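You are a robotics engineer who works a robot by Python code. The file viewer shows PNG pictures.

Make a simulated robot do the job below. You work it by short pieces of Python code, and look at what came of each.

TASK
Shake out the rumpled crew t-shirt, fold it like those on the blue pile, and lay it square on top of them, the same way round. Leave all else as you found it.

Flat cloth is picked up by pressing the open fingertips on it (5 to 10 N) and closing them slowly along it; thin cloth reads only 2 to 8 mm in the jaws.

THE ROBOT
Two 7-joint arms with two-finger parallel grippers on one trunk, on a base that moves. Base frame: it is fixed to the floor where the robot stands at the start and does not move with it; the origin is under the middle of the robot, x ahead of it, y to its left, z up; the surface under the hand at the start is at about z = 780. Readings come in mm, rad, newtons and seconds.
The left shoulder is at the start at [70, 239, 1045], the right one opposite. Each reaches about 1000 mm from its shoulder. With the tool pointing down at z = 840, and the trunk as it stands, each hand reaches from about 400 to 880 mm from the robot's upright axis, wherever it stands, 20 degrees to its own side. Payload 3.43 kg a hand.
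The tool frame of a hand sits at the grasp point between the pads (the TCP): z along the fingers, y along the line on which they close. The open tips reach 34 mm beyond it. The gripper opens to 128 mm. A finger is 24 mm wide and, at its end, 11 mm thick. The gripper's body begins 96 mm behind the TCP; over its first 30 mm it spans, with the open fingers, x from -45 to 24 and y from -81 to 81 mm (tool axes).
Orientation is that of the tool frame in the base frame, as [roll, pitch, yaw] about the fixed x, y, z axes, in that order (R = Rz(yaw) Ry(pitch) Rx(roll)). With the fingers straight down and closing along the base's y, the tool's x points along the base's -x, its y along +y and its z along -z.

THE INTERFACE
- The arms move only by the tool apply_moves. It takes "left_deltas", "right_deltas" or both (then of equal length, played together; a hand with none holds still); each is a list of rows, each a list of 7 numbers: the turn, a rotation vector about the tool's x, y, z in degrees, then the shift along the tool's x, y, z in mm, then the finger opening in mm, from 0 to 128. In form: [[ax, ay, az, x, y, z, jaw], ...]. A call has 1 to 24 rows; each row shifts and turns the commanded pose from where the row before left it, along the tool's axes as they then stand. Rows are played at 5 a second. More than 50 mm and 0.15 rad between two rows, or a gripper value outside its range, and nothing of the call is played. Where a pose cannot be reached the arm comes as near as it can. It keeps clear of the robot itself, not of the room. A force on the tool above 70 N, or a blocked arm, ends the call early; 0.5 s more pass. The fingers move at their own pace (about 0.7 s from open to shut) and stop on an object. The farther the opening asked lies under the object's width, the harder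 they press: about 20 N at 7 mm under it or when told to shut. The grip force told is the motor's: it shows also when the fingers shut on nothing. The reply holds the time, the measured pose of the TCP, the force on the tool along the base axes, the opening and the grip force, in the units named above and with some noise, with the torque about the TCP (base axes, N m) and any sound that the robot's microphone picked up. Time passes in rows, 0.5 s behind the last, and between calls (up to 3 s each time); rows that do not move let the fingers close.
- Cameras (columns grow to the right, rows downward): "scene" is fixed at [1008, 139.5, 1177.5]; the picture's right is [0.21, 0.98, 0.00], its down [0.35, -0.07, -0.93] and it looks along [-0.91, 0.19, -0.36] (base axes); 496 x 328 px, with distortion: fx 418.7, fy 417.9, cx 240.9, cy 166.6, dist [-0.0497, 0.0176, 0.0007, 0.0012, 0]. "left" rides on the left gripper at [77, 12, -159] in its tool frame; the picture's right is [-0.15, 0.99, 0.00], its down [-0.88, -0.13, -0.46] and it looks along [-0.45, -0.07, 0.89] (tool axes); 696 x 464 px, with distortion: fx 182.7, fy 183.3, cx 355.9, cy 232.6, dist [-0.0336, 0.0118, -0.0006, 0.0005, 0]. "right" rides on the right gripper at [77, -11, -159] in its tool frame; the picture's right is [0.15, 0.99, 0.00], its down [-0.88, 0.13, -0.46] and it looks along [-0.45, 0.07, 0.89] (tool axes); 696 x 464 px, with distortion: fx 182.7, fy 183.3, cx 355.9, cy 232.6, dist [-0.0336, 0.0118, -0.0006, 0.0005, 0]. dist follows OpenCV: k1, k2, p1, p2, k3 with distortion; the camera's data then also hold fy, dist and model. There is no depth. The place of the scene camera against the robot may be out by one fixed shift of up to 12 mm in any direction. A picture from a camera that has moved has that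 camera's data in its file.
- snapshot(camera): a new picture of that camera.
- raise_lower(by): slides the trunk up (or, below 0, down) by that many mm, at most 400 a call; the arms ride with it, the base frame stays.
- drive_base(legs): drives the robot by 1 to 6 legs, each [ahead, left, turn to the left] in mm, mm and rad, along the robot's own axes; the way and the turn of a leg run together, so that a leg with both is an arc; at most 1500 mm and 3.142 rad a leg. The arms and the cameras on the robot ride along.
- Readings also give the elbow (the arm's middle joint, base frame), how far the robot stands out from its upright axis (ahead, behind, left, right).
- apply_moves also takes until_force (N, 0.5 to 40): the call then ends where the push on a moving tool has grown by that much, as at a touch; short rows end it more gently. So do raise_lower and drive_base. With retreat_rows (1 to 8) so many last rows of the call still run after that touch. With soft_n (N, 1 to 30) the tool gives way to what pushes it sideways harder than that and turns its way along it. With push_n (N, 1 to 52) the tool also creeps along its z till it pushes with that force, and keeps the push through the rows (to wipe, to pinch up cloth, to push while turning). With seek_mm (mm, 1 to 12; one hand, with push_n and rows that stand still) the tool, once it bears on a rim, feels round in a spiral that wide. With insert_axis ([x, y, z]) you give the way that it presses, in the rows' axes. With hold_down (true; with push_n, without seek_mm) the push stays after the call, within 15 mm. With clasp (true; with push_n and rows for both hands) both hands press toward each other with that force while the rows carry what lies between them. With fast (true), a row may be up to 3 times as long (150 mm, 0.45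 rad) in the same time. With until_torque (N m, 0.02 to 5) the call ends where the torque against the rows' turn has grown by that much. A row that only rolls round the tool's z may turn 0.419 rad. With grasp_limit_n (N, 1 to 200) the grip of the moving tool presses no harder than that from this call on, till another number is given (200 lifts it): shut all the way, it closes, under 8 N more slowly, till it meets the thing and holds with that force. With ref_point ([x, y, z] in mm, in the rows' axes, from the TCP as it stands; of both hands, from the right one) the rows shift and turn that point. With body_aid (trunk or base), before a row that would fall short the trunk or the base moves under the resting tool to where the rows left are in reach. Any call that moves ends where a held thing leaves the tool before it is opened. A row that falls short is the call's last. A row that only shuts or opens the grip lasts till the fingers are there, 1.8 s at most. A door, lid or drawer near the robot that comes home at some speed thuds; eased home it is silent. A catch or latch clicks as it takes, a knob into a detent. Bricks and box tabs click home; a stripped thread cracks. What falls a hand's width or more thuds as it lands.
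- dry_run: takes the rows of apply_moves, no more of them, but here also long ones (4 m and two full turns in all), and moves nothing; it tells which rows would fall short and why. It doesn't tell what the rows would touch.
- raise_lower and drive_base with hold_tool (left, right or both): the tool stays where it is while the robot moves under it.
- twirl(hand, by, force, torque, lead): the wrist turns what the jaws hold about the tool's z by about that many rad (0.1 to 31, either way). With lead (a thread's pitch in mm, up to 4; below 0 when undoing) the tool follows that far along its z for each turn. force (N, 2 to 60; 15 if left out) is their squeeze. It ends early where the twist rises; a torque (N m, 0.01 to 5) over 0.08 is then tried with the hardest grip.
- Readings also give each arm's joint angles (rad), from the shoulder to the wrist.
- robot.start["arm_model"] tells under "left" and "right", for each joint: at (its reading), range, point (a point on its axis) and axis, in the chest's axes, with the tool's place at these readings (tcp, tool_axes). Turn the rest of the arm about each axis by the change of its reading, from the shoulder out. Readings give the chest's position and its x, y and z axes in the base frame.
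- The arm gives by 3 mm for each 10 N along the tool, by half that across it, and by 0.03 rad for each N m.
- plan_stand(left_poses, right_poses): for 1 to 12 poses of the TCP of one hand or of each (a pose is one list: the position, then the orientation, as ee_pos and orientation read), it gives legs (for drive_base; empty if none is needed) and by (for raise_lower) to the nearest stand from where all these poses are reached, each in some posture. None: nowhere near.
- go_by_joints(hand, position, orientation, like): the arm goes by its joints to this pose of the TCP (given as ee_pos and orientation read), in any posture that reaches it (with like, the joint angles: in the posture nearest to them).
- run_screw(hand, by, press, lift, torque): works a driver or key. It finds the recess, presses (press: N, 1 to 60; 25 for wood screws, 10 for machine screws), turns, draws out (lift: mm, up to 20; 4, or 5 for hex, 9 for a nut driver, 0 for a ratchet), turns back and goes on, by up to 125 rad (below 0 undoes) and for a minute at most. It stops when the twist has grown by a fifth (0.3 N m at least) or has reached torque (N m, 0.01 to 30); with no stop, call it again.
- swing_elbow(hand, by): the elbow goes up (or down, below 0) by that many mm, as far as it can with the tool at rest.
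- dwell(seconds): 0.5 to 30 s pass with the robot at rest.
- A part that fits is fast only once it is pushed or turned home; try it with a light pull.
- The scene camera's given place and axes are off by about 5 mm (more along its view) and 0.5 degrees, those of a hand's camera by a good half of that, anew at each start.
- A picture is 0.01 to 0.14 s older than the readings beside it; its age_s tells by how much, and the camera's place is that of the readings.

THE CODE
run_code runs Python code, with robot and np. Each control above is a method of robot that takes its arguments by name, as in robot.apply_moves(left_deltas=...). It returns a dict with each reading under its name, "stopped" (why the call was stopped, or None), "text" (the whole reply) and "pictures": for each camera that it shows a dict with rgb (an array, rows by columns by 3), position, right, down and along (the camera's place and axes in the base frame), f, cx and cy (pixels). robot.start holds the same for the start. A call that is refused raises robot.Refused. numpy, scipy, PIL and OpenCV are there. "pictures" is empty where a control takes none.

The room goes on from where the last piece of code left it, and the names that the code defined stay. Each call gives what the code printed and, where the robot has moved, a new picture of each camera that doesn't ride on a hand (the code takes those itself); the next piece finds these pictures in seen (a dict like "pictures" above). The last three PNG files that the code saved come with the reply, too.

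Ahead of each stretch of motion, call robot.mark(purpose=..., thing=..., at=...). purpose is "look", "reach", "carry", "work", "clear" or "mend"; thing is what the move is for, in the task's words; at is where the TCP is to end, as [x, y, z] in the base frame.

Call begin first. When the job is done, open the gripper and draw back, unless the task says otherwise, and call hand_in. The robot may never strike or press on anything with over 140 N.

Request:
begin()

```text
The code runs in /workdir/runs/start0.
t: 0.0
left_ee_pos: [360.6, 489.1, 966.3]
left_orientation: [3.14, -0.001, 3.141]
left_contact_force: [-0.3, -0.2, 0.4]
left_ft_torque: [-0.02, -0.01, 0.03]
left_opening: 128.3
left_finger_force: 0.1
left_joint angles: [0.065, 1.63, 0.403, 2.208, 1.908, -1.902, 0.705]
left_elbow: [96.4, 669.2, 1086.7]
right_ee_pos: [512.6, 104.3, 1066.3]
right_orientation: [-3.141, -0.001, 3.141]
right_contact_force: [0.0, 0.3, -0.1]
right_ft_torque: [0.02, 0.02, 0.03]
right_opening: 127.9
right_finger_force: 0.0
right_joint angles: [1.854, 0.003, -1.216, 1.478, -1.306, 1.936, -1.566]
right_elbow: [478.4, -211.9, 1175.6]
trunk travel left (down, up): [-525.0, 415.0]
robot x, y, heading: [-0.1, 3.0, -0.001]
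stands out: [577.0, 299.0, 745.0, 305.0]
chest position: [3.1, 1.9, 1045.2]
chest axes: [[1.0, 0.0, -0.0032], [0.0, 1.0, -0.0024], [0.0032, 0.0024, 1.0]]
at 0 s; pictures: scene
```

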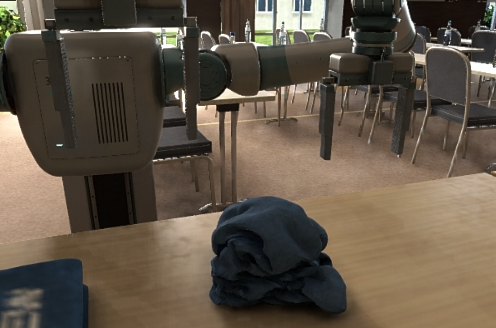

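```python
from PIL import Image
import cv2, json
print(robot.start.keys())
for k,v in robot.start.items():
    if k not in('pictures','text'): print(k,v)
P={}
for c in ['scene','left','right']:
    r=robot.snapshot(camera=c)
    p=r['pictures'][c]; P[c]=p
    print(c,{k:v for k,v in p.items() if k!='rgb'})
    Image.fromarray(p['rgb']).resize((p['rgb'].shape[1]*2,p['rgb'].shape[0]*2),Image.LANCZOS).save(c+'.png')
```

```text
dict_keys(['stopped', 'text', 't', 'left_ee_pos', 'left_orientation', 'left_contact_force', 'left_ft_torque', 'left_opening', 'left_finger_force', 'left_joint angles', 'left_elbow', 'right_ee_pos', 'right_orientation', 'right_contact_force', 'right_ft_torque', 'right_opening', 'right_finger_force', 'right_joint angles', 'right_elbow', 'trunk travel left (down, up)', 'robot x, y, heading', 'stands out', 'chest position', 'chest axes', 'pictures', 'arm_model'])
stopped None
t 0.0
left_ee_pos [360.6, 489.1, 966.3]
left_orientation [3.14, -0.001, 3.141]
left_contact_force [-0.3, -0.2, 0.4]
left_ft_torque [-0.02, -0.01, 0.03]
left_opening 128.3
left_finger_force 0.1
left_joint angles [0.065, 1.63, 0.403, 2.208, 1.908, -1.902, 0.705]
left_elbow [96.4, 669.2, 1086.7]
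right_ee_pos [512.6, 104.3, 1066.3]
right_orientation [-3.141, -0.001, 3.141]
right_contact_force [0.0, 0.3, -0.1]
right_ft_torque [0.02, 0.02, 0.03]
right_opening 127.9
right_finger_force 0.0
right_joint angles [1.854, 0.003, -1.216, 1.478, -1.306, 1.936, -1.566]
right_elbow [478.4, -211.9, 1175.6]
trunk travel left (down, up) [-525.0, 415.0]
robot x, y, heading [-0.1, 3.0, -0.001]
stands out [577.0, 299.0, 745.0, 305.0]
chest position [3.1, 1.9, 1045.2]
chest axes [[1.0, 0.0, -0.0032], [0.0, 1.0, -0.0024], [0.0032, 0.0024, 1.0]]
arm_model {'left': {'at': [0.06388, 1.62979, 0.40387, 2.20854, 1.90817, -1.90293, 0.70511], 'range': [[-1.15192, 2.96706], [-0.40143, 2.56563], [-2.56563, 2.56563], [0.03491, 2.51327], [-2.86234, 2.86234], [-2.00713, 2.00713], [-3.00197, 3.00197]], 'point': [[66.7, 160.8, 1.0], [66.7, 237.0, 1.1], [66.2, 365.3, 9.0], [94.1, 663.8, 42.1], [188.7, 623.4, 87.8], [353.1, 482.9, 162.8], [353.4, 483.1, 107.8]], 'axis': [[0.0, -1.0, -0.0024], [0.9978, -0.0002, 0.067], [0.004, -0.9981, -0.0611], [0.4536, 0.0562, -0.8894], [-0.7183, 0.6138, -0.3276], [-0.6479, -0.7617, -0.0065], [-0.0054, -0.0039, 1.0]], 'slides': [False, False, False, False, False, False, False], 'tcp': [354.4, 483.8, -73.2], 'tool_axes': [[-1.0, -0.0003, -0.0054], [-0.0003, 1.0, 0.0039], [0.0054, 0.0039, -1.0]]}, 'right': {'at': [1.85406, 0.00297, -1.21649, 1.47812, -1.30498, 1.93609, -1.56608], 'range': [[-1.15192, 2.96706], [-0.40143, 2.56563], [-2.56563, 2.56563], [0.03491, 2.51327], [-2.86234, 2.86234], [-2.00713, 2.00713], [-3.00197, 3.00197]], 'point': [[66.7, -165.7, 0.2], [66.7, -241.9, 0.0], [190.0, -242.4, 36.3], [474.5, -212.9, 132.0], [505.3, -115.3, 179.0], [503.9, 98.1, 261.5], [504.2, 98.3, 206.5]], 'axis': [[0.0, -1.0, -0.0024], [0.2825, 0.0023, -0.9593], [0.9593, -0.0036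, 0.2825], [-0.2659, -0.3491, 0.8986], [-0.0062, 0.9327, 0.3605], [-1.0, -0.0046, -0.0055], [0.0054, 0.0036, -1.0]], 'slides': [False, False, False, False, False, False, False], 'tcp': [505.2, 99.0, 25.5], 'tool_axes': [[-1.0, 0.0001, -0.0054], [0.0001, 1.0, 0.0036], [0.0054, 0.0036, -1.0]]}}
scene {'position': array([1008. ,  139.5, 1177.5]), 'right': array([0.2083, 0.9781, 0.    ]), 'down': array([ 0.3516, -0.0749, -0.9331]), 'along': array([-0.9127,  0.1944, -0.3595]), 'f': 418.7, 'cx': 240.9, 'cy': 166.6, 'fy': 417.9, 'dist': array([-0.0497,  0.0176,  0.0007,  0.0012,  0.    ]), 'model': 'radial', 'age_s': 0.028}
left {'position': array([ 282.9,  501.3, 1126.2]), 'right': array([1.465e-01, 9.892e-01, 4.000e-04]), 'down': array([ 0.8811, -0.1306,  0.4546]), 'along': array([ 0.4498, -0.0662, -0.8907]), 'f': 182.7, 'cx': 355.9, 'cy': 232.6, 'fy': 183.3, 'dist': array([-0.0336,  0.0118, -0.0006,  0.0005,  0.    ]), 'model': 'radial', 'age_s': 0.047}
right {'position': array([ 435.5,   92.7, 1226.8]), 'right': array([-1.465e-01,  9.892e-01, -6.000e-04]), 'down': array([0.8807, 0.1307, 0.4551]), 'along': array([ 0.4503,  0.0662, -0.8904]), 'f': 182.7, 'cx': 355.9, 'cy': 232.6, 'fy': 183.3, 'dist': array([-0.0336,  0.0118, -0.0006,  0.0005,  0.    ]), 'model': 'radial', 'age_s': 0.039}
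at 0 s; pictures: scene.png, left.png, right.png
```

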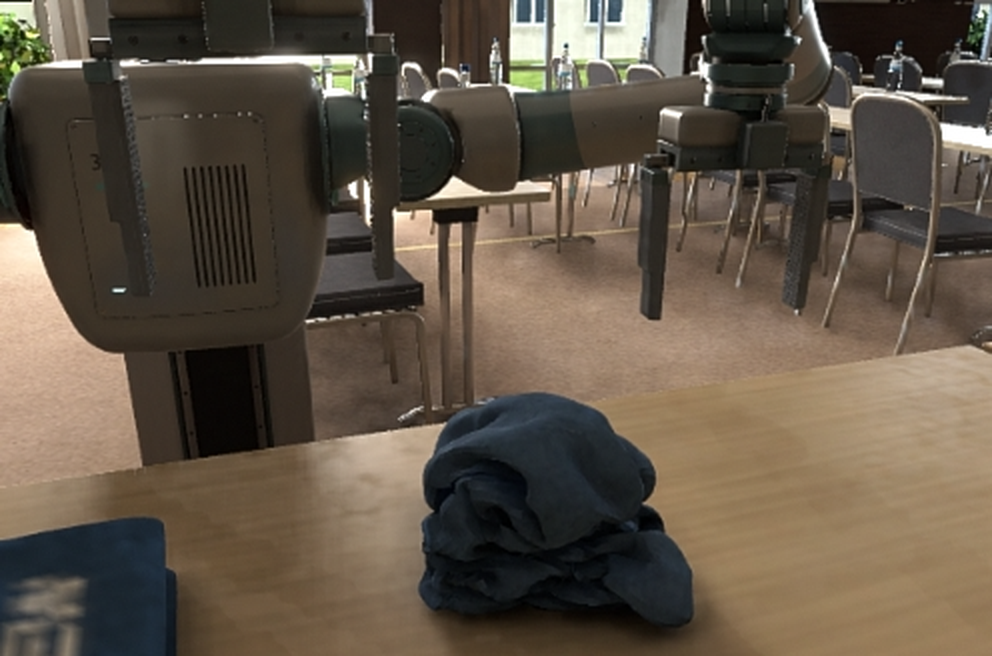

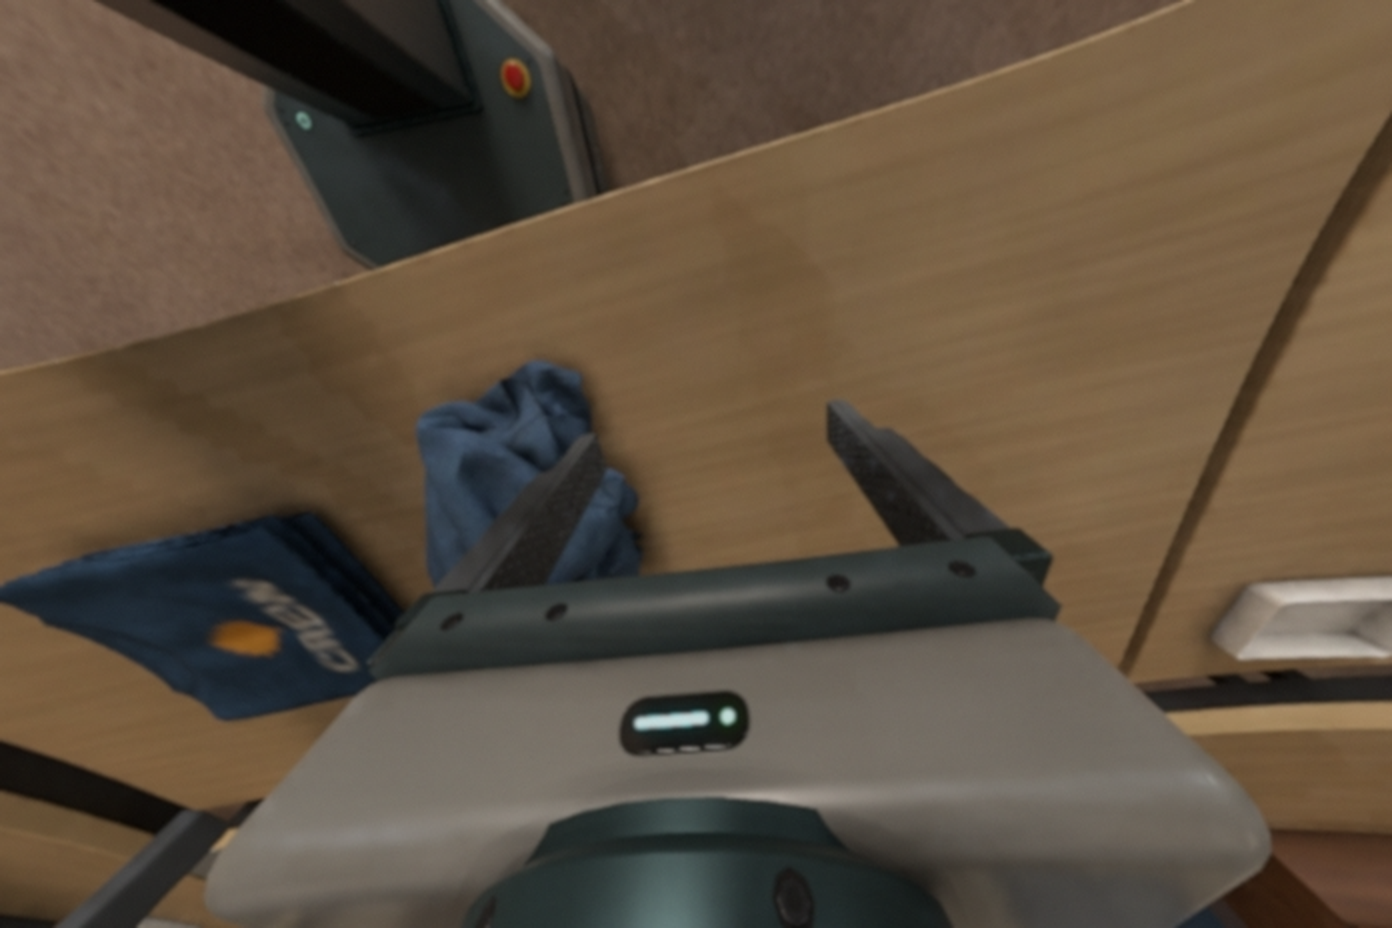

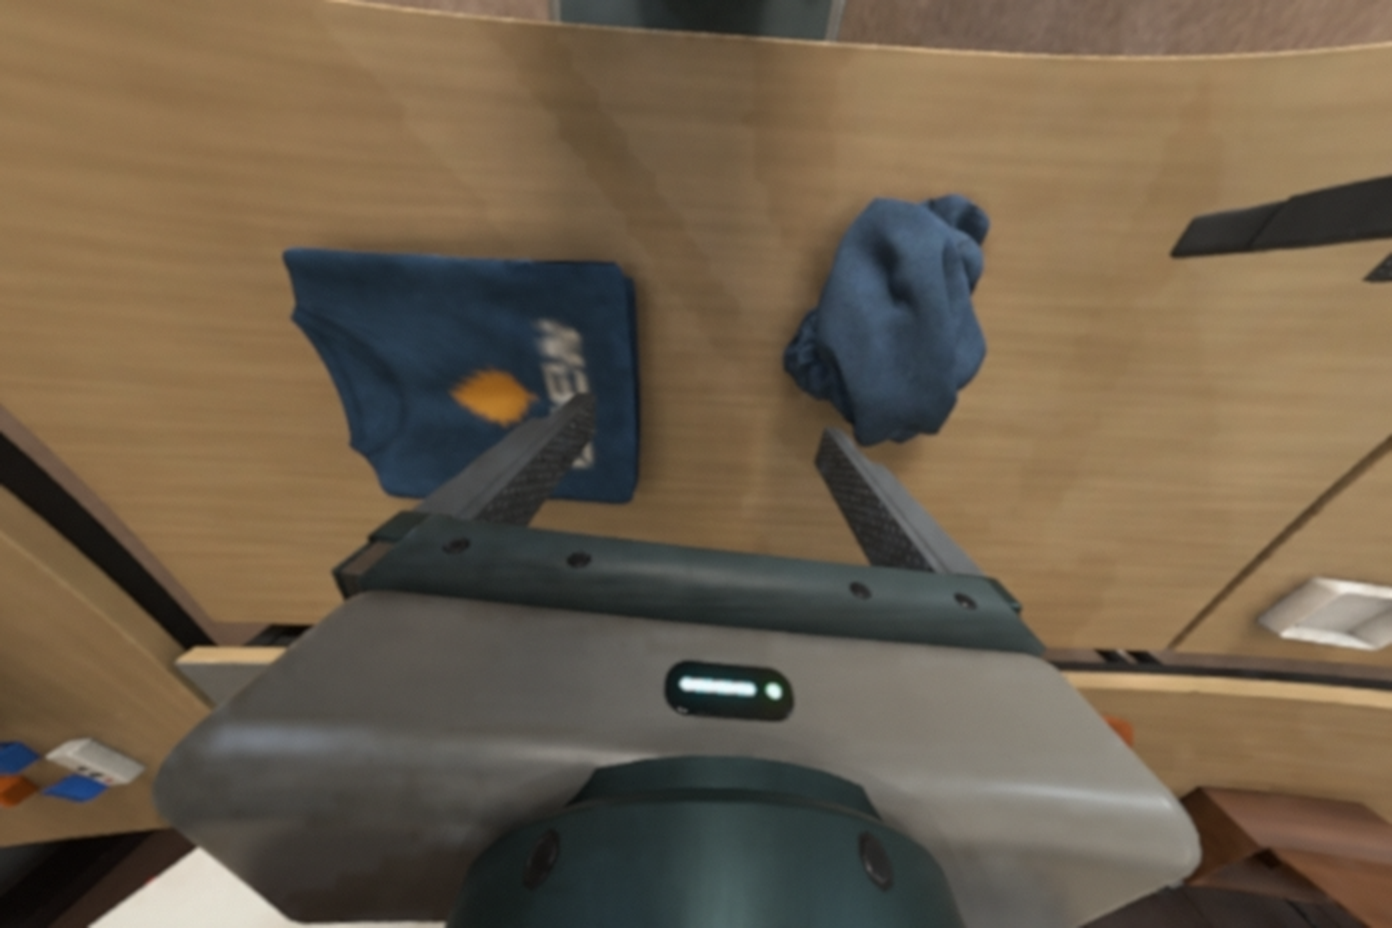

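```python
from scipy.spatial.transform import Rotation as Rot
def proj(p,X):
    X=np.asarray(X,float); d=X-p['position']
    x=d@p['right']; y=d@p['down']; z=d@p['along']
    zz=np.where(z>1e-6,z,np.nan)
    x=x/zz; y=y/zz
    k1,k2,p1,p2,k3=p['dist']; r2=x*x+y*y
    s=1+k1*r2+k2*r2*r2+k3*r2**3
    xd=x*s+2*p1*x*y+p2*(r2+2*x*x); yd=y*s+p1*(r2+2*y*y)+2*p2*x*y
    return np.stack([xd*p['f']+p['cx'],yd*p['fy']+p['cy']],-1)
def ray(p,u,v):
    K=np.array([[p['f'],0,p['cx']],[0,p['fy'],p['cy']],[0,0,1]])
    q=cv2.undistortPointsIter(np.array([[[u,v]]],float),K,np.array(p['dist'],float),None,None,(3,100,1e-9))[0,0]
    d=p['right']*q[0]+p['down']*q[1]+p['along']
    return d/np.linalg.norm(d)
def hit(p,u,v,z=780):
    d=ray(p,u,v); return p['position']+d*(z-p['position'][2])/d[2]
def tri(obs):
    A=np.zeros((3,3));b=np.zeros(3)
    for p,u,v in obs:
        d=ray(p,u,v);M=np.eye(3)-np.outer(d,d);A+=M;b+=M@p['position']
    X=np.linalg.solve(A,b)
    return X,[np.round(proj(p,X)-[u,v],1) for p,u,v in obs]
def ortho(p,z=780,xr=(150,1150),yr=(-700,1100),s=0.75,name=None,grid=100,gain=1.0):
    # picture: up = +x, left = +y (as the robot sees it)
    xs=np.arange(xr[1],xr[0],-1/s); ys=np.arange(yr[1],yr[0],-1/s)
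    Y,X=np.meshgrid(ys,xs); W=np.stack([X,Y,np.full_like(X,z)],-1)
    uv=np.nan_to_num(proj(p,W),nan=-1e4).astype(np.float32)
    im=cv2.remap(p['rgb'],uv[...,0],uv[...,1],cv2.INTER_CUBIC)
    if gain!=1: im=(255*np.clip(im/255.*gain,0,1)**0.8).astype(np.uint8)
    im=np.ascontiguousarray(im)
    if grid:
        ov=im.copy()
        for x in range(int(np.ceil(xr[0]/grid))*grid,int(xr[1]),grid):
            r=int(round((xr[1]-x)*s)); cv2.line(ov,(0,r),(im.shape[1],r),(255,255,255),1)
        for y in range(int(np.ceil(yr[0]/grid))*grid,int(yr[1]),grid):
            c=int(round((yr[1]-y)*s)); cv2.line(ov,(c,0),(c,im.shape[0]),(255,255,255),1)
        im=cv2.addWeighted(ov,0.25,im,0.75,0)
        for x in range(int(np.ceil(xr[0]/grid))*grid,int(xr[1]),grid):
            r=int(round((xr[1]-x)*s)); cv2.putText(im,str(x),(2,r-2),0,0.4,(255,255,0),1)
        for y in range(int(np.ceil(yr[0]/grid))*grid,int(yr[1]),grid):
            c=int(round((yr[1]-y)*s)); cv2.putText(im,str(y),(c+2,12),0,0.4,(0,255,255),1)
    if name: Image.fromarray(im).save(name)
    return im
P0=dict(P)
ortho(P['right'],name='o1.png');ortho(P['left'],name='o2.png');ortho(P['scene'],name='o3.png');
```

```text
at 0 s; pictures: o1.png, o2.png, o3.png
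```

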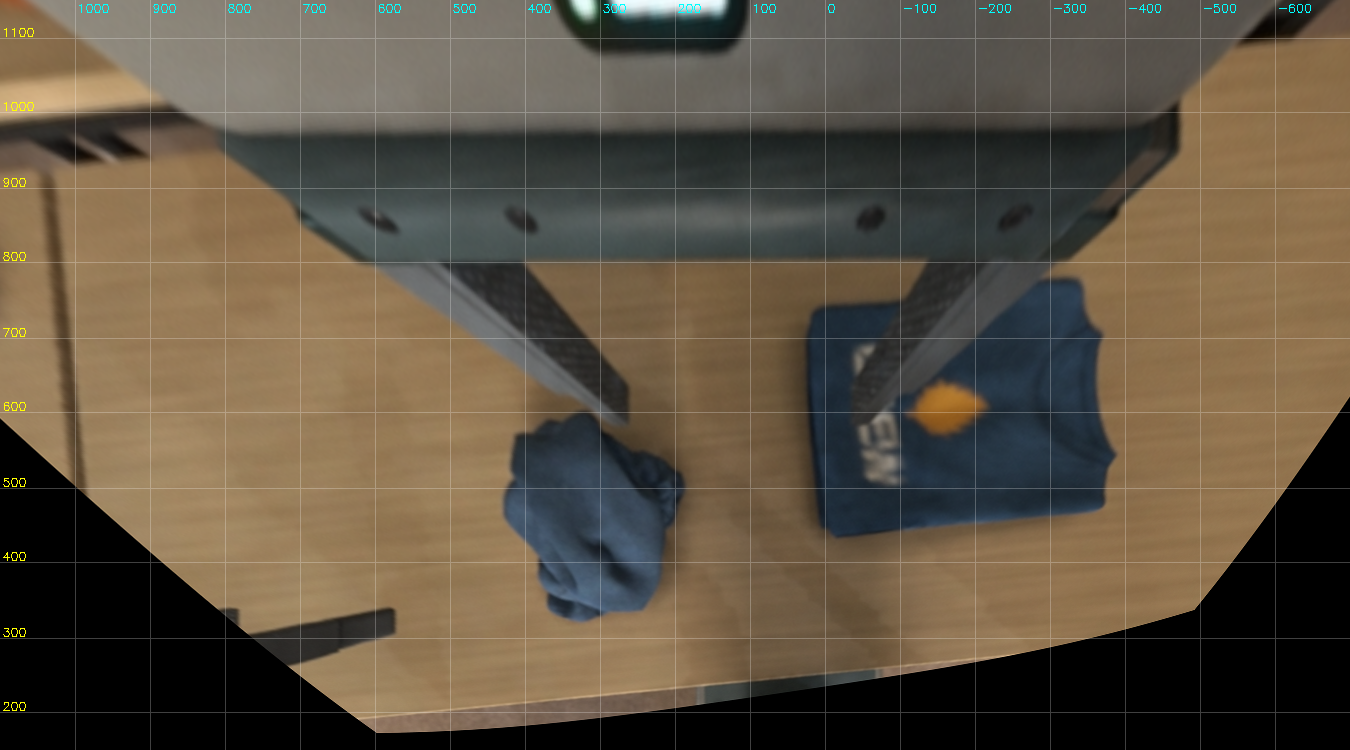

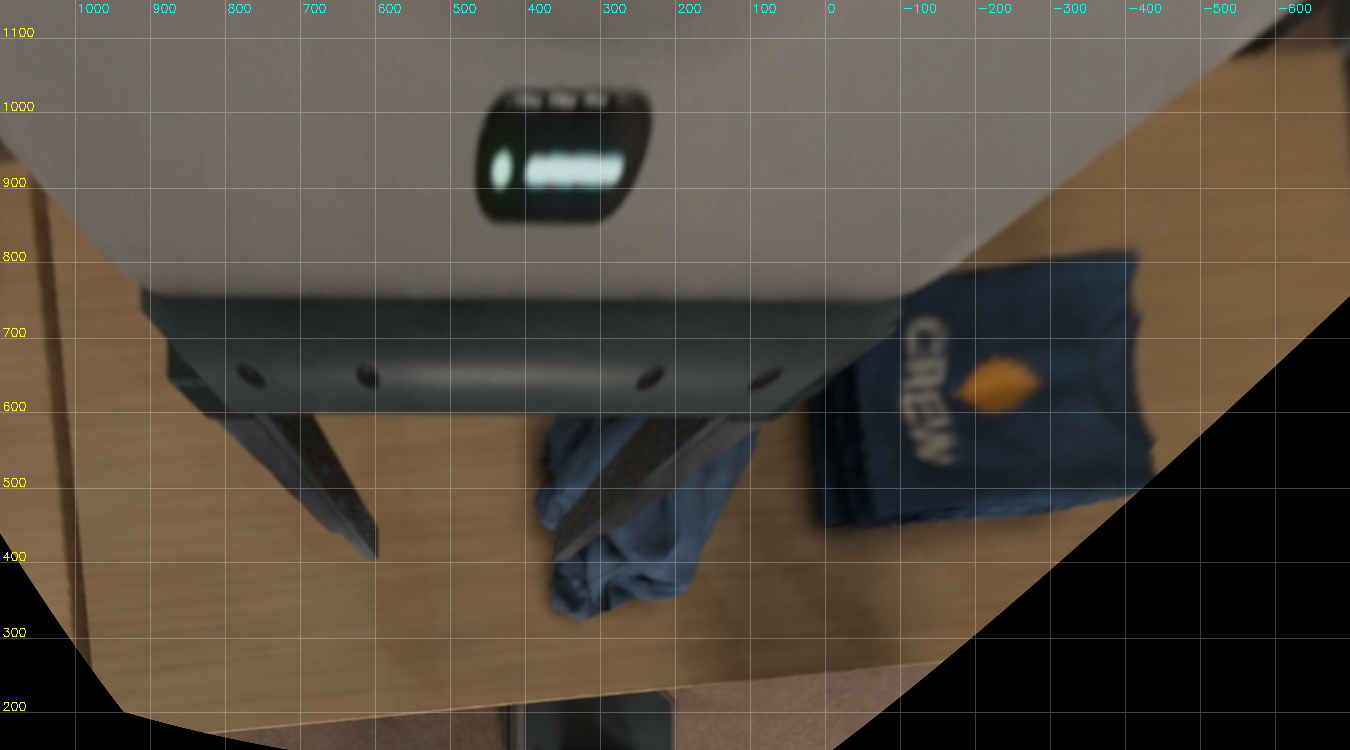

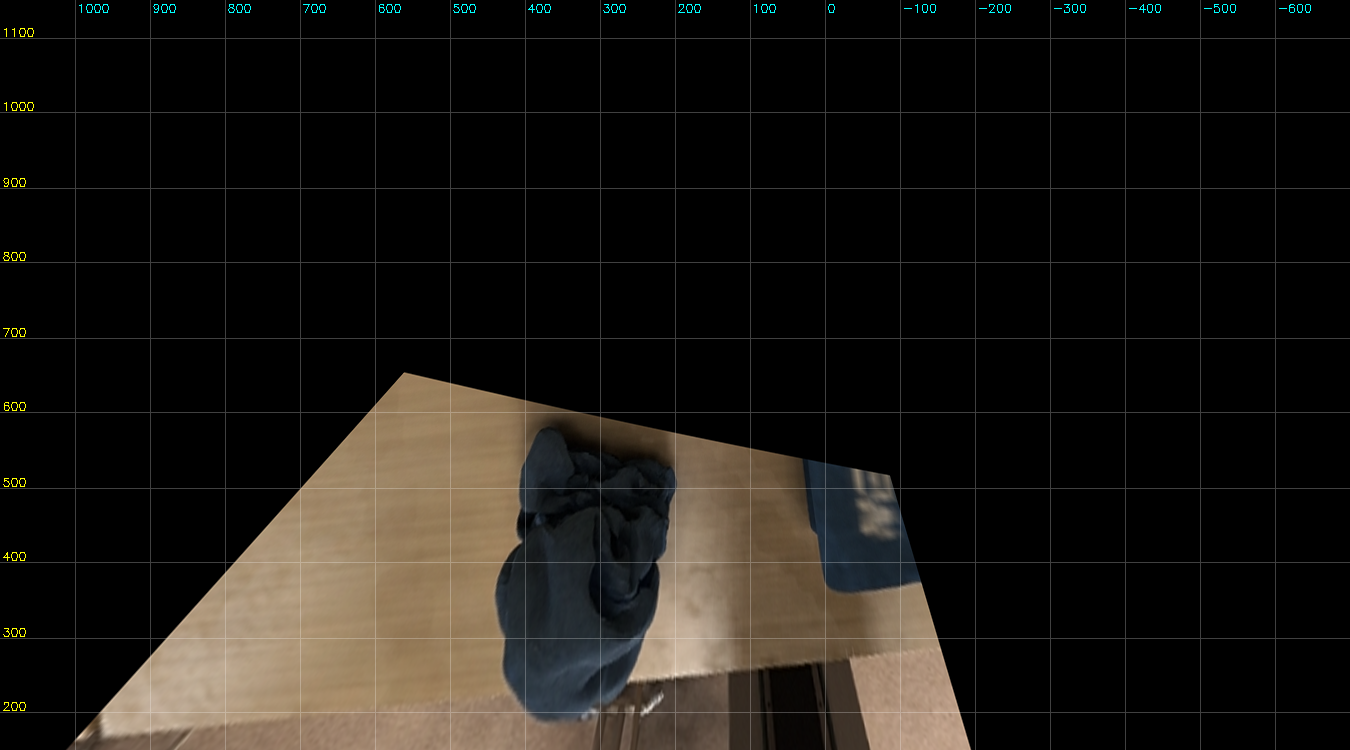

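```python
def avg(cam,n=6):
    ps=[robot.snapshot(camera=cam)['pictures'][cam] for i in range(n)]
    p=dict(ps[-1]); p['rgb']=np.mean([q['rgb'].astype(float) for q in ps],0).round().astype(np.uint8)
    p['position']=np.mean([q['position'] for q in ps],0)
    return p
def crop(p,box,k=5,gain=1.0,gam=0.7,name=None,tick=20):
    u0,v0,u1,v1=box
    im=p['rgb'][v0:v1,u0:u1].astype(float)/255*gain
    im=(np.clip(im,0,1)**gam*255).astype(np.uint8)
    im=cv2.resize(im,None,fx=k,fy=k,interpolation=cv2.INTER_CUBIC)
    if tick:
        for u in range((u0//tick+1)*tick,u1,tick):
            c=int((u-u0+.5)*k); cv2.line(im,(c,0),(c,8),(255,255,0),1); cv2.putText(im,str(u),(c-12,20),0,0.4,(255,255,0),1)
        for v in range((v0//tick+1)*tick,v1,tick):
            r=int((v-v0+.5)*k); cv2.line(im,(0,r),(8,r),(255,255,0),1); cv2.putText(im,str(v),(10,r+4),0,0.4,(255,255,0),1)
    if name: Image.fromarray(im).save(name)
    return im
P0={c:avg(c) for c in ['scene','left','right']}
crop(P0['scene'],(0,180,370,328),4,2.0,name='a.png')
crop(P0['right'],(130,80,510,270),4,1.5,name='b.png')
crop(P0['left'],(0,170,340,370),4,1.8,name='c.png');
```

```text
at 0 s; pictures: a.png, b.png, c.png
```

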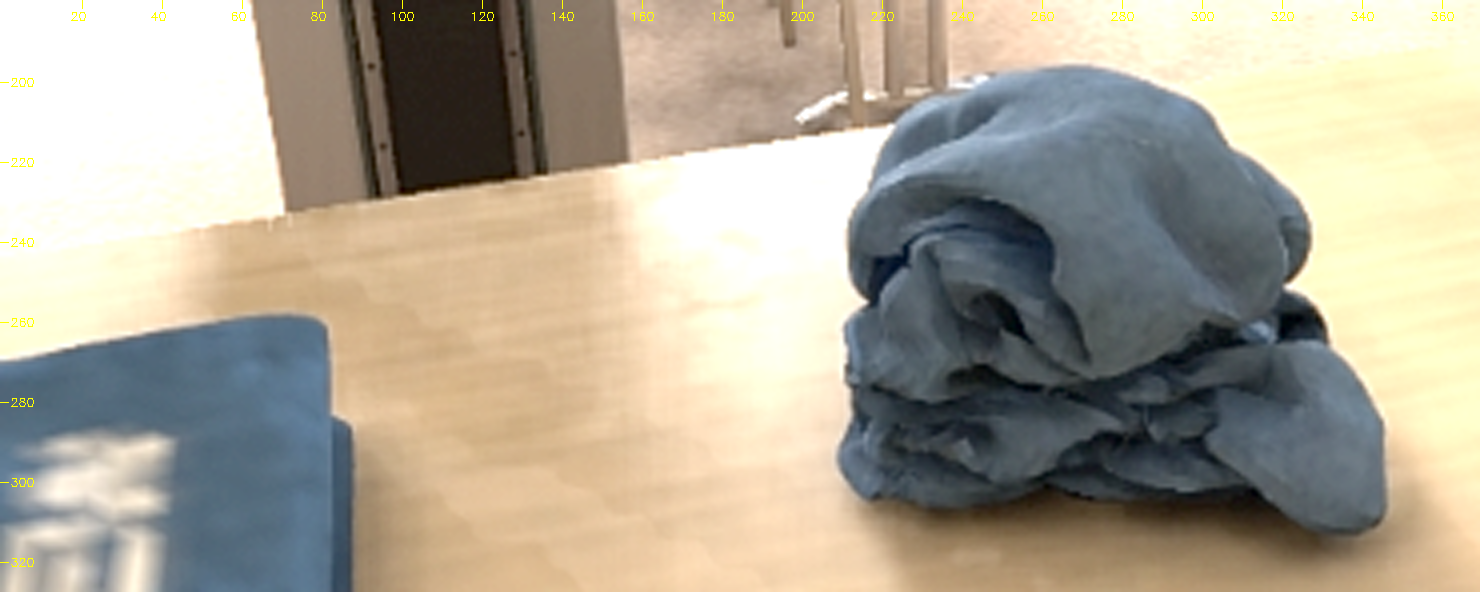

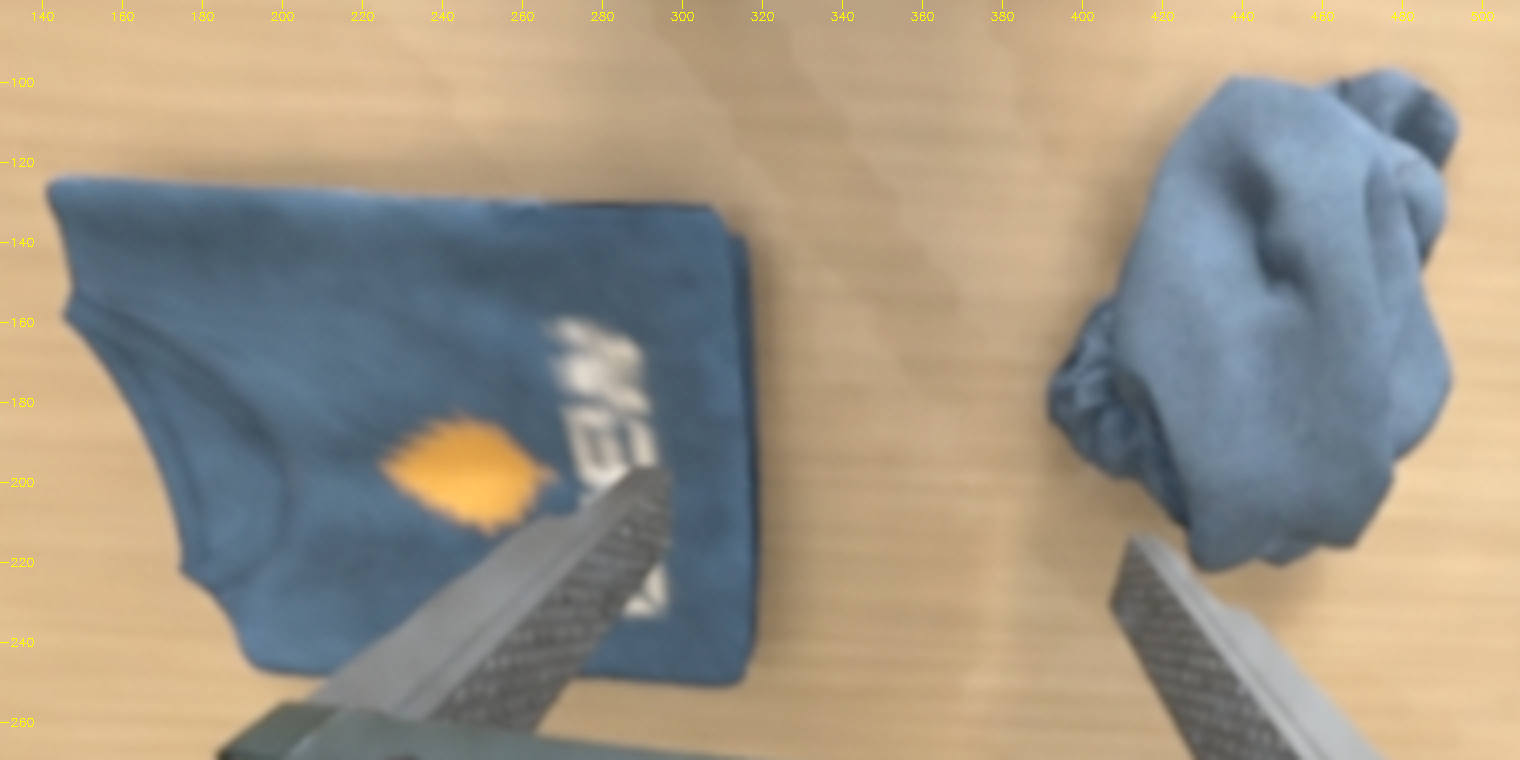

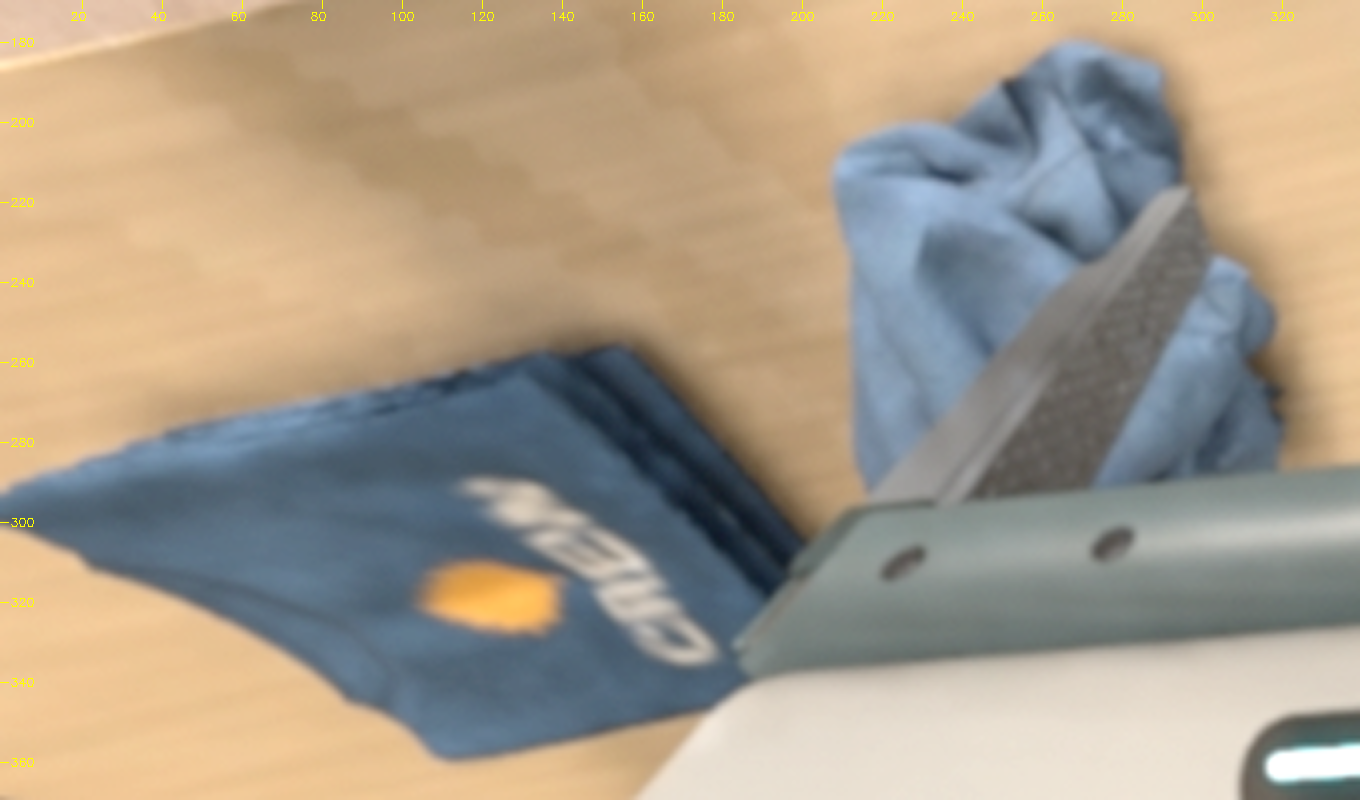

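```python
L0,R0,S0=P0['left'],P0['right'],P0['scene']
print('logo',tri([(L0,122.5,319),(R0,247,198.5)]))
print('far collar corner',tri([(L0,110,358.5),(R0,193,246)]))
print('near fold corner',tri([(L0,131,261),(R0,307,131.5),(S0,79,260)]))
print('W end',tri([(L0,115,291),(R0,268,160)]))
print('heap top',tri([(S0,270,210),(R0,450,150)]))
print('heap lobe',tri([(S0,272,273),(R0,430,222)]))
print('heap dimple',tri([(S0,240,210),(R0,447,146),(L0,236,235)]))
ortho(R0,z=818,xr=(380,820),yr=(-420,100),s=2,name='a.png',grid=50,gain=1.6)
ortho(L0,z=818,xr=(380,820),yr=(-420,100),s=2,name='b.png',grid=50,gain=1.8);
```

```text
logo (array([ 588.94203701, -135.54578317,  825.76014473]), [array([-0., -0.]), array([0., 0.])])
far collar corner (array([ 740.50403245, -295.9854535 ,  823.87594126]), [array([0.3, 0.2]), array([-0.2, -0.3])])
near fold corner (array([434.29075326,   3.37280977, 821.35245903]), [array([0.1, 0.1]), array([4.1, 0.1]), array([-5.4, -0.2])])
W end (array([499.59114871, -81.32792077, 826.91888411]), [array([-0.5, -0.3]), array([0.2, 0.6])])
heap top (array([426.93165718, 291.08435246, 860.75598414]), [array([-12.2,   6.1]), array([12.2,  2.6])])
heap lobe (array([572.31304533, 275.93739888, 856.35209082]), [array([ 2. , -1.2]), array([-1.3, -0.3])])
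heap dimple (array([406.8903298 , 267.26297324, 852.84064233]), [array([0.8, 6.2]), array([ 5.2, -7.5]), array([-2.3,  6.5])])
at 0 s; pictures: a.png, b.png
```

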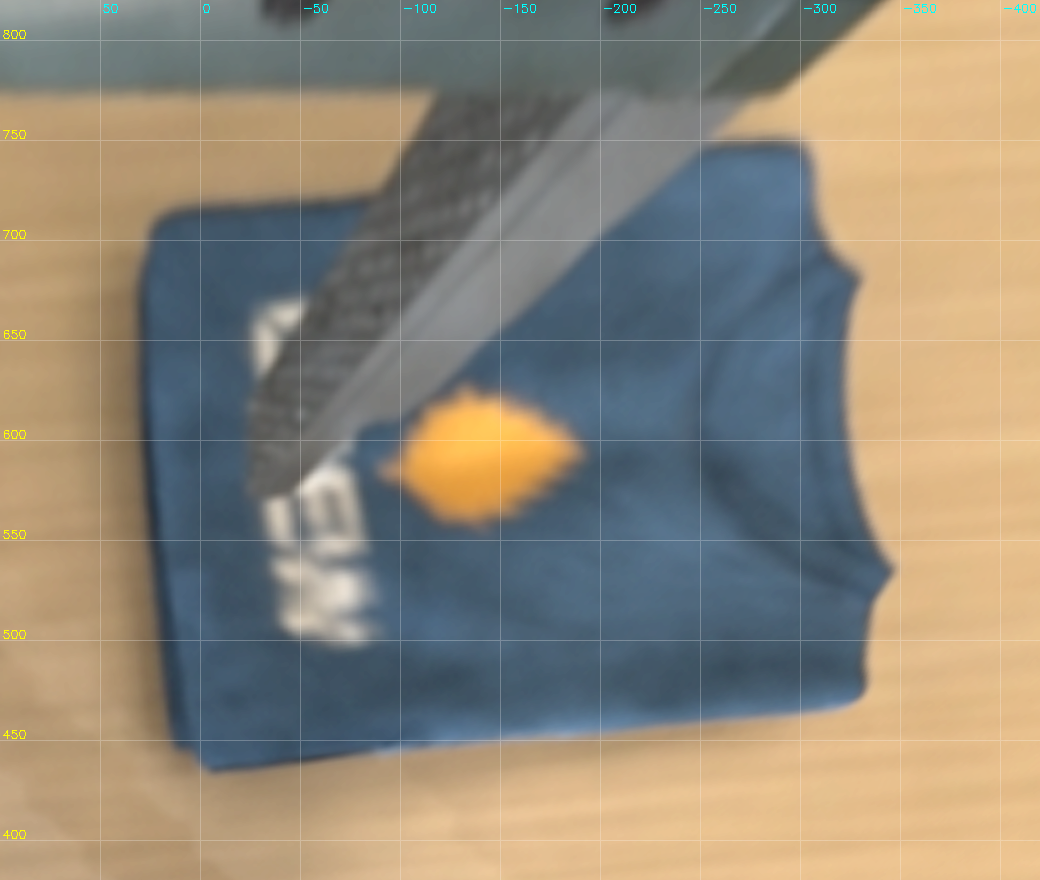

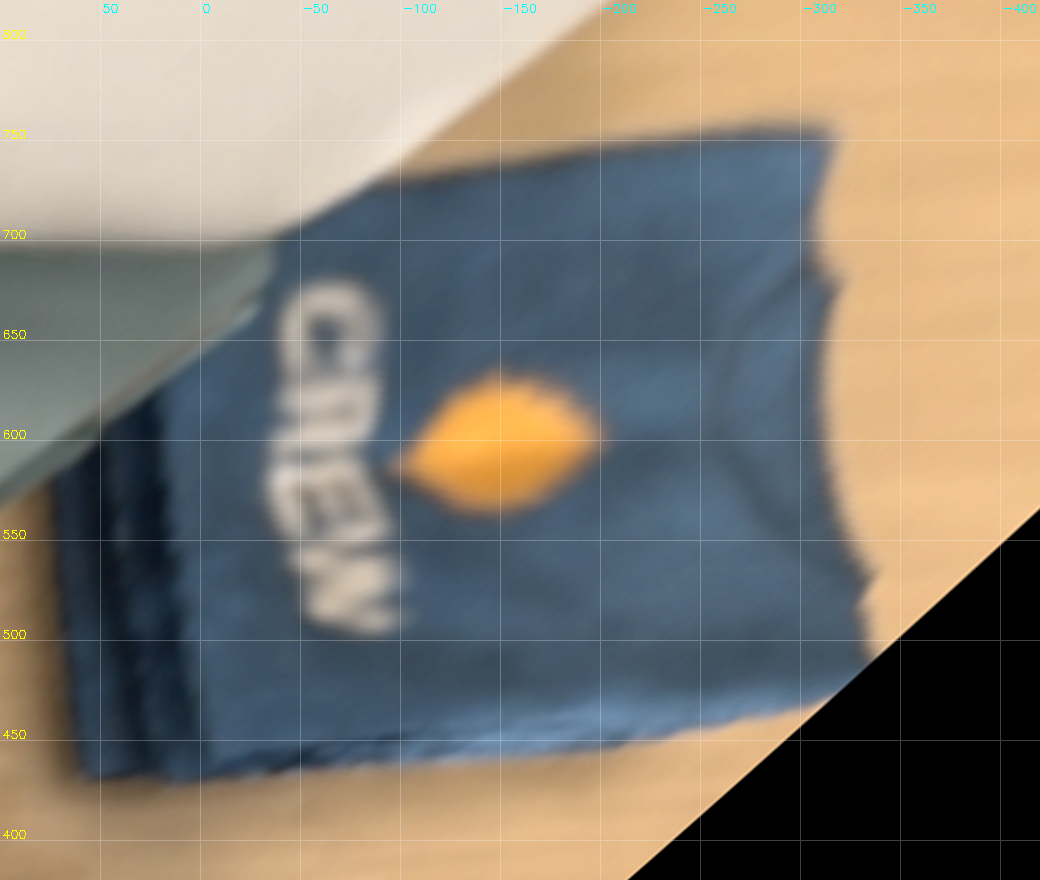

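```python
TH=np.radians(5.7)
RT=Rot.from_euler('z',TH).as_matrix()       # table frame (u,v,z) -> base frame
def B(u,v,z): return RT@np.array([u,v,z],float)
def T(X): return np.asarray(X,float)@RT
RD=np.array([[-1,0,0],[0,1,0],[0,0,-1.]])
def Rz(a): return Rot.from_euler('z',a,degrees=True).as_matrix()
def Ry(a): return Rot.from_euler('y',a,degrees=True).as_matrix()
def Rx(a): return Rot.from_euler('x',a,degrees=True).as_matrix()
def ori(yaw=0,tilt=0,roll=0,side=0):
    # table frame: fingers down, then rolled about own axis, tilted forward, leaned to the left, yawed
    return RT@Rz(yaw)@Rx(side)@Ry(-tilt)@Rz(roll)@RD
S=dict(robot.start); JAW={'left':128.,'right':128.}
def upd(r,show=True):
    for k,v in r.items():
        if k not in('pictures',): S[k]=v
    if show:
        print('stopped:',r.get('stopped'),'t',r.get('t'),'base',r.get('robot x, y, heading'),'chest z',r['chest position'][2])
        for h in('left','right'):
            print(' ',h,'uvz',T(r[h+'_ee_pos']).round(1),'F',r[h+'_contact_force'],'open',r[h+'_opening'],r[h+'_finger_force'],'q',np.round(r[h+'_joint angles'],2))
    return r
def pose(h): return np.array(S[h+'_ee_pos'],float),Rot.from_euler('xyz',S[h+'_orientation']).as_matrix()
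def eul(R): return Rot.from_matrix(R).as_euler('xyz').tolist()
def torows(p0,R0,seq):
    rows=[];p,R=p0,R0
    for q,Q,j in seq:
        rv=Rot.from_matrix(R.T@Q).as_rotvec(degrees=True); sh=R.T@(q-p)
        rows.append([*map(float,rv),*map(float,sh),float(np.clip(j,0,128))]); p,R=q,Q
    return rows
def slerp(R0,R1,t): return R0@Rot.from_rotvec(Rot.from_matrix(R0.T@R1).as_rotvec()*t).as_matrix()
def dense(h,wps,smooth=True,N=400):
    # wps: list of (pos(base), R or None, jaw or None)
    p,R=pose(h); j=JAW[h]; Ps=[p];Rs=[R];Js=[j]
    for w in wps:
        Ps.append(np.array(w[0],float) if w[0] is not None else Ps[-1]); Rs.append(w[1] if len(w)>1 and w[1] is not None else Rs[-1]); Js.append(w[2] if len(w)>2 and w[2] is not None else Js[-1])
    return Ps,Rs,Js
def plan(left=None,right=None,step=40,ang=0.13,smooth=True,hold=0):
    W={h:dense(h,w) for h,w in(('left',left),('right',right)) if w}
    m=len(next(iter(W.values()))[0])-1
    cost=[max(max(np.linalg.norm(Ps[i+1]-Ps[i])/step,Rot.from_matrix(Rs[i].T@Rs[i+1]).magnitude()/ang,0.3) for Ps,Rs,Js in W.values()) for i in range(m)]
    cum=np.r_[0,np.cumsum(cost)]
    if smooth:
        n=int(np.ceil(cum[-1]*1.08)); ts=np.linspace(0,cum[-1],n+1)[1:]
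    else:
        ts=np.concatenate([np.linspace(cum[i],cum[i+1],int(np.ceil(cost[i]))+1)[1:] for i in range(m)])
    from scipy.interpolate import PchipInterpolator
    out={}
    for h,(Ps,Rs,Js) in W.items():
        f=PchipInterpolator(cum,np.array(Ps)) if smooth and m>1 else (lambda t,Ps=Ps:np.array([np.interp(t,cum,np.array(Ps)[:,k]) for k in range(3)]))
        seq=[]
        for t in ts:
            i=min(np.searchsorted(cum,t-1e-9)-1,m-1); a=(t-cum[i])/cost[i]
            seq.append((f(t),slerp(Rs[i],Rs[i+1],a),Js[i]+(Js[i+1]-Js[i])*a))
        seq+= [seq[-1]]*hold
        out[h]=torows(Ps[0],Rs[0],seq)
    return out
def play(rows,show=True,**kw):
    n=len(next(iter(rows.values()))); k=int(np.ceil(n/24)); b=np.linspace(0,n,k+1).round().astype(int)
    for i in range(k):
        r=robot.apply_moves(**{h+'_deltas':v[b[i]:b[i+1]] for h,v in rows.items()},**kw)
        for h,v in rows.items(): JAW[h]=v[b[i+1]-1][6]
        upd(r,show and (i==k-1 or bool(r['stopped'])))
        if r['stopped']: break
    return r
def dry(rows):
    n=len(next(iter(rows.values())))
    if n>24:
        new={}
        for h,v in rows.items():
            p,R=np.zeros(3),np.eye(3);seq=[]
            for w in v:
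                p=p+R@np.array(w[3:6]);R=R@Rot.from_rotvec(w[:3],degrees=True).as_matrix();seq.append((p,R,w[6]))
            idx=np.linspace(0,n,25)[1:].round().astype(int)-1
            new[h]=torows(np.zeros(3),np.eye(3),[seq[i] for i in idx])
        rows=new
    r=robot.dry_run(**{h+'_deltas':v for h,v in rows.items()}); print('dry(%d rows):'%n,r['text'][:900]); return r
AM=robot.start['arm_model']
def fk(h,q,full=False):
    m=AM[h];R=np.eye(3);t=np.zeros(3);pts=[];ax=[]
    for i in range(7):
        a=np.array(m['axis'][i]);a=a/np.linalg.norm(a);p=np.array(m['point'][i])
        pts.append(R@p+t);ax.append(R@a)
        Ri=Rot.from_rotvec(a*(q[i]-m['at'][i])).as_matrix()
        t=t+R@(p-Ri@p);R=R@Ri
    A=np.array(m['tool_axes']).T
    out=(R@np.array(m['tcp'])+t,R@A)
    return out+(np.array(pts),np.array(ax)) if full else out
C=np.array(S['chest axes']).T
for h in JAW:
    p,R=fk(h,S[h+'_joint angles']); print(C@p+S['chest position'],pose(h)[0])
r=dry(plan(right=[(np.array([450,290,900.]),ori(),None)]))
print(r.keys())
r=dry(plan(left=[(np.array([450,290,900.]),ori(),None)]))
print(T([450,290,860]),T([572,276,856]))
```

```text
[357.55081237 485.54225283 969.8799222 ] [360.6 489.1 966.3]
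[ 508.60005944  101.01973671 1068.99261389] [ 512.6  104.3 1066.3]
dry(7 rows): every row is in reach
dict_keys(['stopped', 'text', 'every row is in reach', 'pictures'])
dry(7 rows): every row is in reach
[476.57773391 243.8722279  860.        ] [596.58403695 217.82444046 856.        ]
at 0 s; pictures: scene
```

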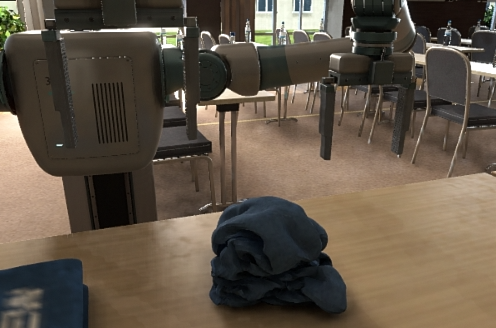

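```python
def drive_to(u,v,head=0,**kw):
    x,y,h=S['robot x, y, heading']; tgt=B(u,v,0)[:2]; dh=TH+np.radians(head)-h
    d=Rot.from_euler('z',-(h+dh/2)).as_matrix()[:2,:2]@(tgt-[x,y])
    if abs(dh)>1e-3: d=d*(dh/2)/np.sin(dh/2)
    return upd(robot.drive_base(legs=[[float(d[0]),float(d[1]),float(dh)]],**kw))
def big(p,name,k=2,gam=0.75,gain=1.2,rot=0):
    im=crop(p,(0,0,p['rgb'].shape[1],p['rgb'].shape[0]),k,gain,gam,tick=50)
    Image.fromarray(im).save(name)
def orthoT(p,z=780,ur=(200,1100),vr=(-100,1000),s=1.1,name=None,grid=100,gain=1.5,gam=0.8,raw=False):
    us=np.arange(ur[1],ur[0],-1/s); vs=np.arange(vr[1],vr[0],-1/s)
    V,U=np.meshgrid(vs,us); W=np.stack([U,V,np.full_like(U,z)],-1)@RT.T
    uv=np.nan_to_num(proj(p,W),nan=-1e4).astype(np.float32)
    im=cv2.remap(p['rgb'],uv[...,0],uv[...,1],cv2.INTER_CUBIC)
    im=np.ascontiguousarray((255*np.clip(im/255.*gain,0,1)**gam).astype(np.uint8))
    if raw: return im
    return gridT(im,ur,vr,s,name,grid)
def gridT(im,ur,vr,s,name=None,grid=100):
    if grid:
        ov=im.copy()
        U=range(int(np.ceil(ur[0]/grid))*grid,int(ur[1]),grid); V=range(int(np.ceil(vr[0]/grid))*grid,int(vr[1]),grid)
        for x in U: r=int(round((ur[1]-x)*s)); cv2.line(ov,(0,r),(im.shape[1],r),(255,255,255),1)
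        for y in V: c=int(round((vr[1]-y)*s)); cv2.line(ov,(c,0),(c,im.shape[0]),(255,255,255),1)
        im=cv2.addWeighted(ov,0.22,im,0.78,0)
        for x in U: r=int(round((ur[1]-x)*s)); cv2.putText(im,'u%d'%x,(2,r-2),0,0.42,(255,255,0),1)
        for y in V: c=int(round((vr[1]-y)*s)); cv2.putText(im,'v%d'%y,(c+2,12),0,0.42,(0,255,255),1)
    if name: Image.fromarray(im).save(name)
    return im
robot.mark(purpose='reach',thing='rumpled crew t-shirt',at=B(490,530,1066).tolist())
drive_to(-20,400)
P1={c:avg(c) for c in ['scene','left','right']}
big(P1['right'],'a.png');big(P1['left'],'b.png');orthoT(P1['right'],name='c.png');
```

```text
stopped: None t 3.2 base [-57.4, 381.9, 0.103] chest z 1044.6
  left uvz [340.6 878.4 965.3] F [0.1, 0.3, 0.4] open 128.3 0.1 q [ 0.06  1.63  0.4   2.21  1.91 -1.9   0.7 ]
  right uvz [ 492.6  493.  1066.2] F [-0.3, 0.9, 0.2] open 127.9 0.0 q [ 1.86  0.   -1.22  1.48 -1.3   1.94 -1.57]
at 3 s; pictures: scene, a.png, b.png, c.png
```

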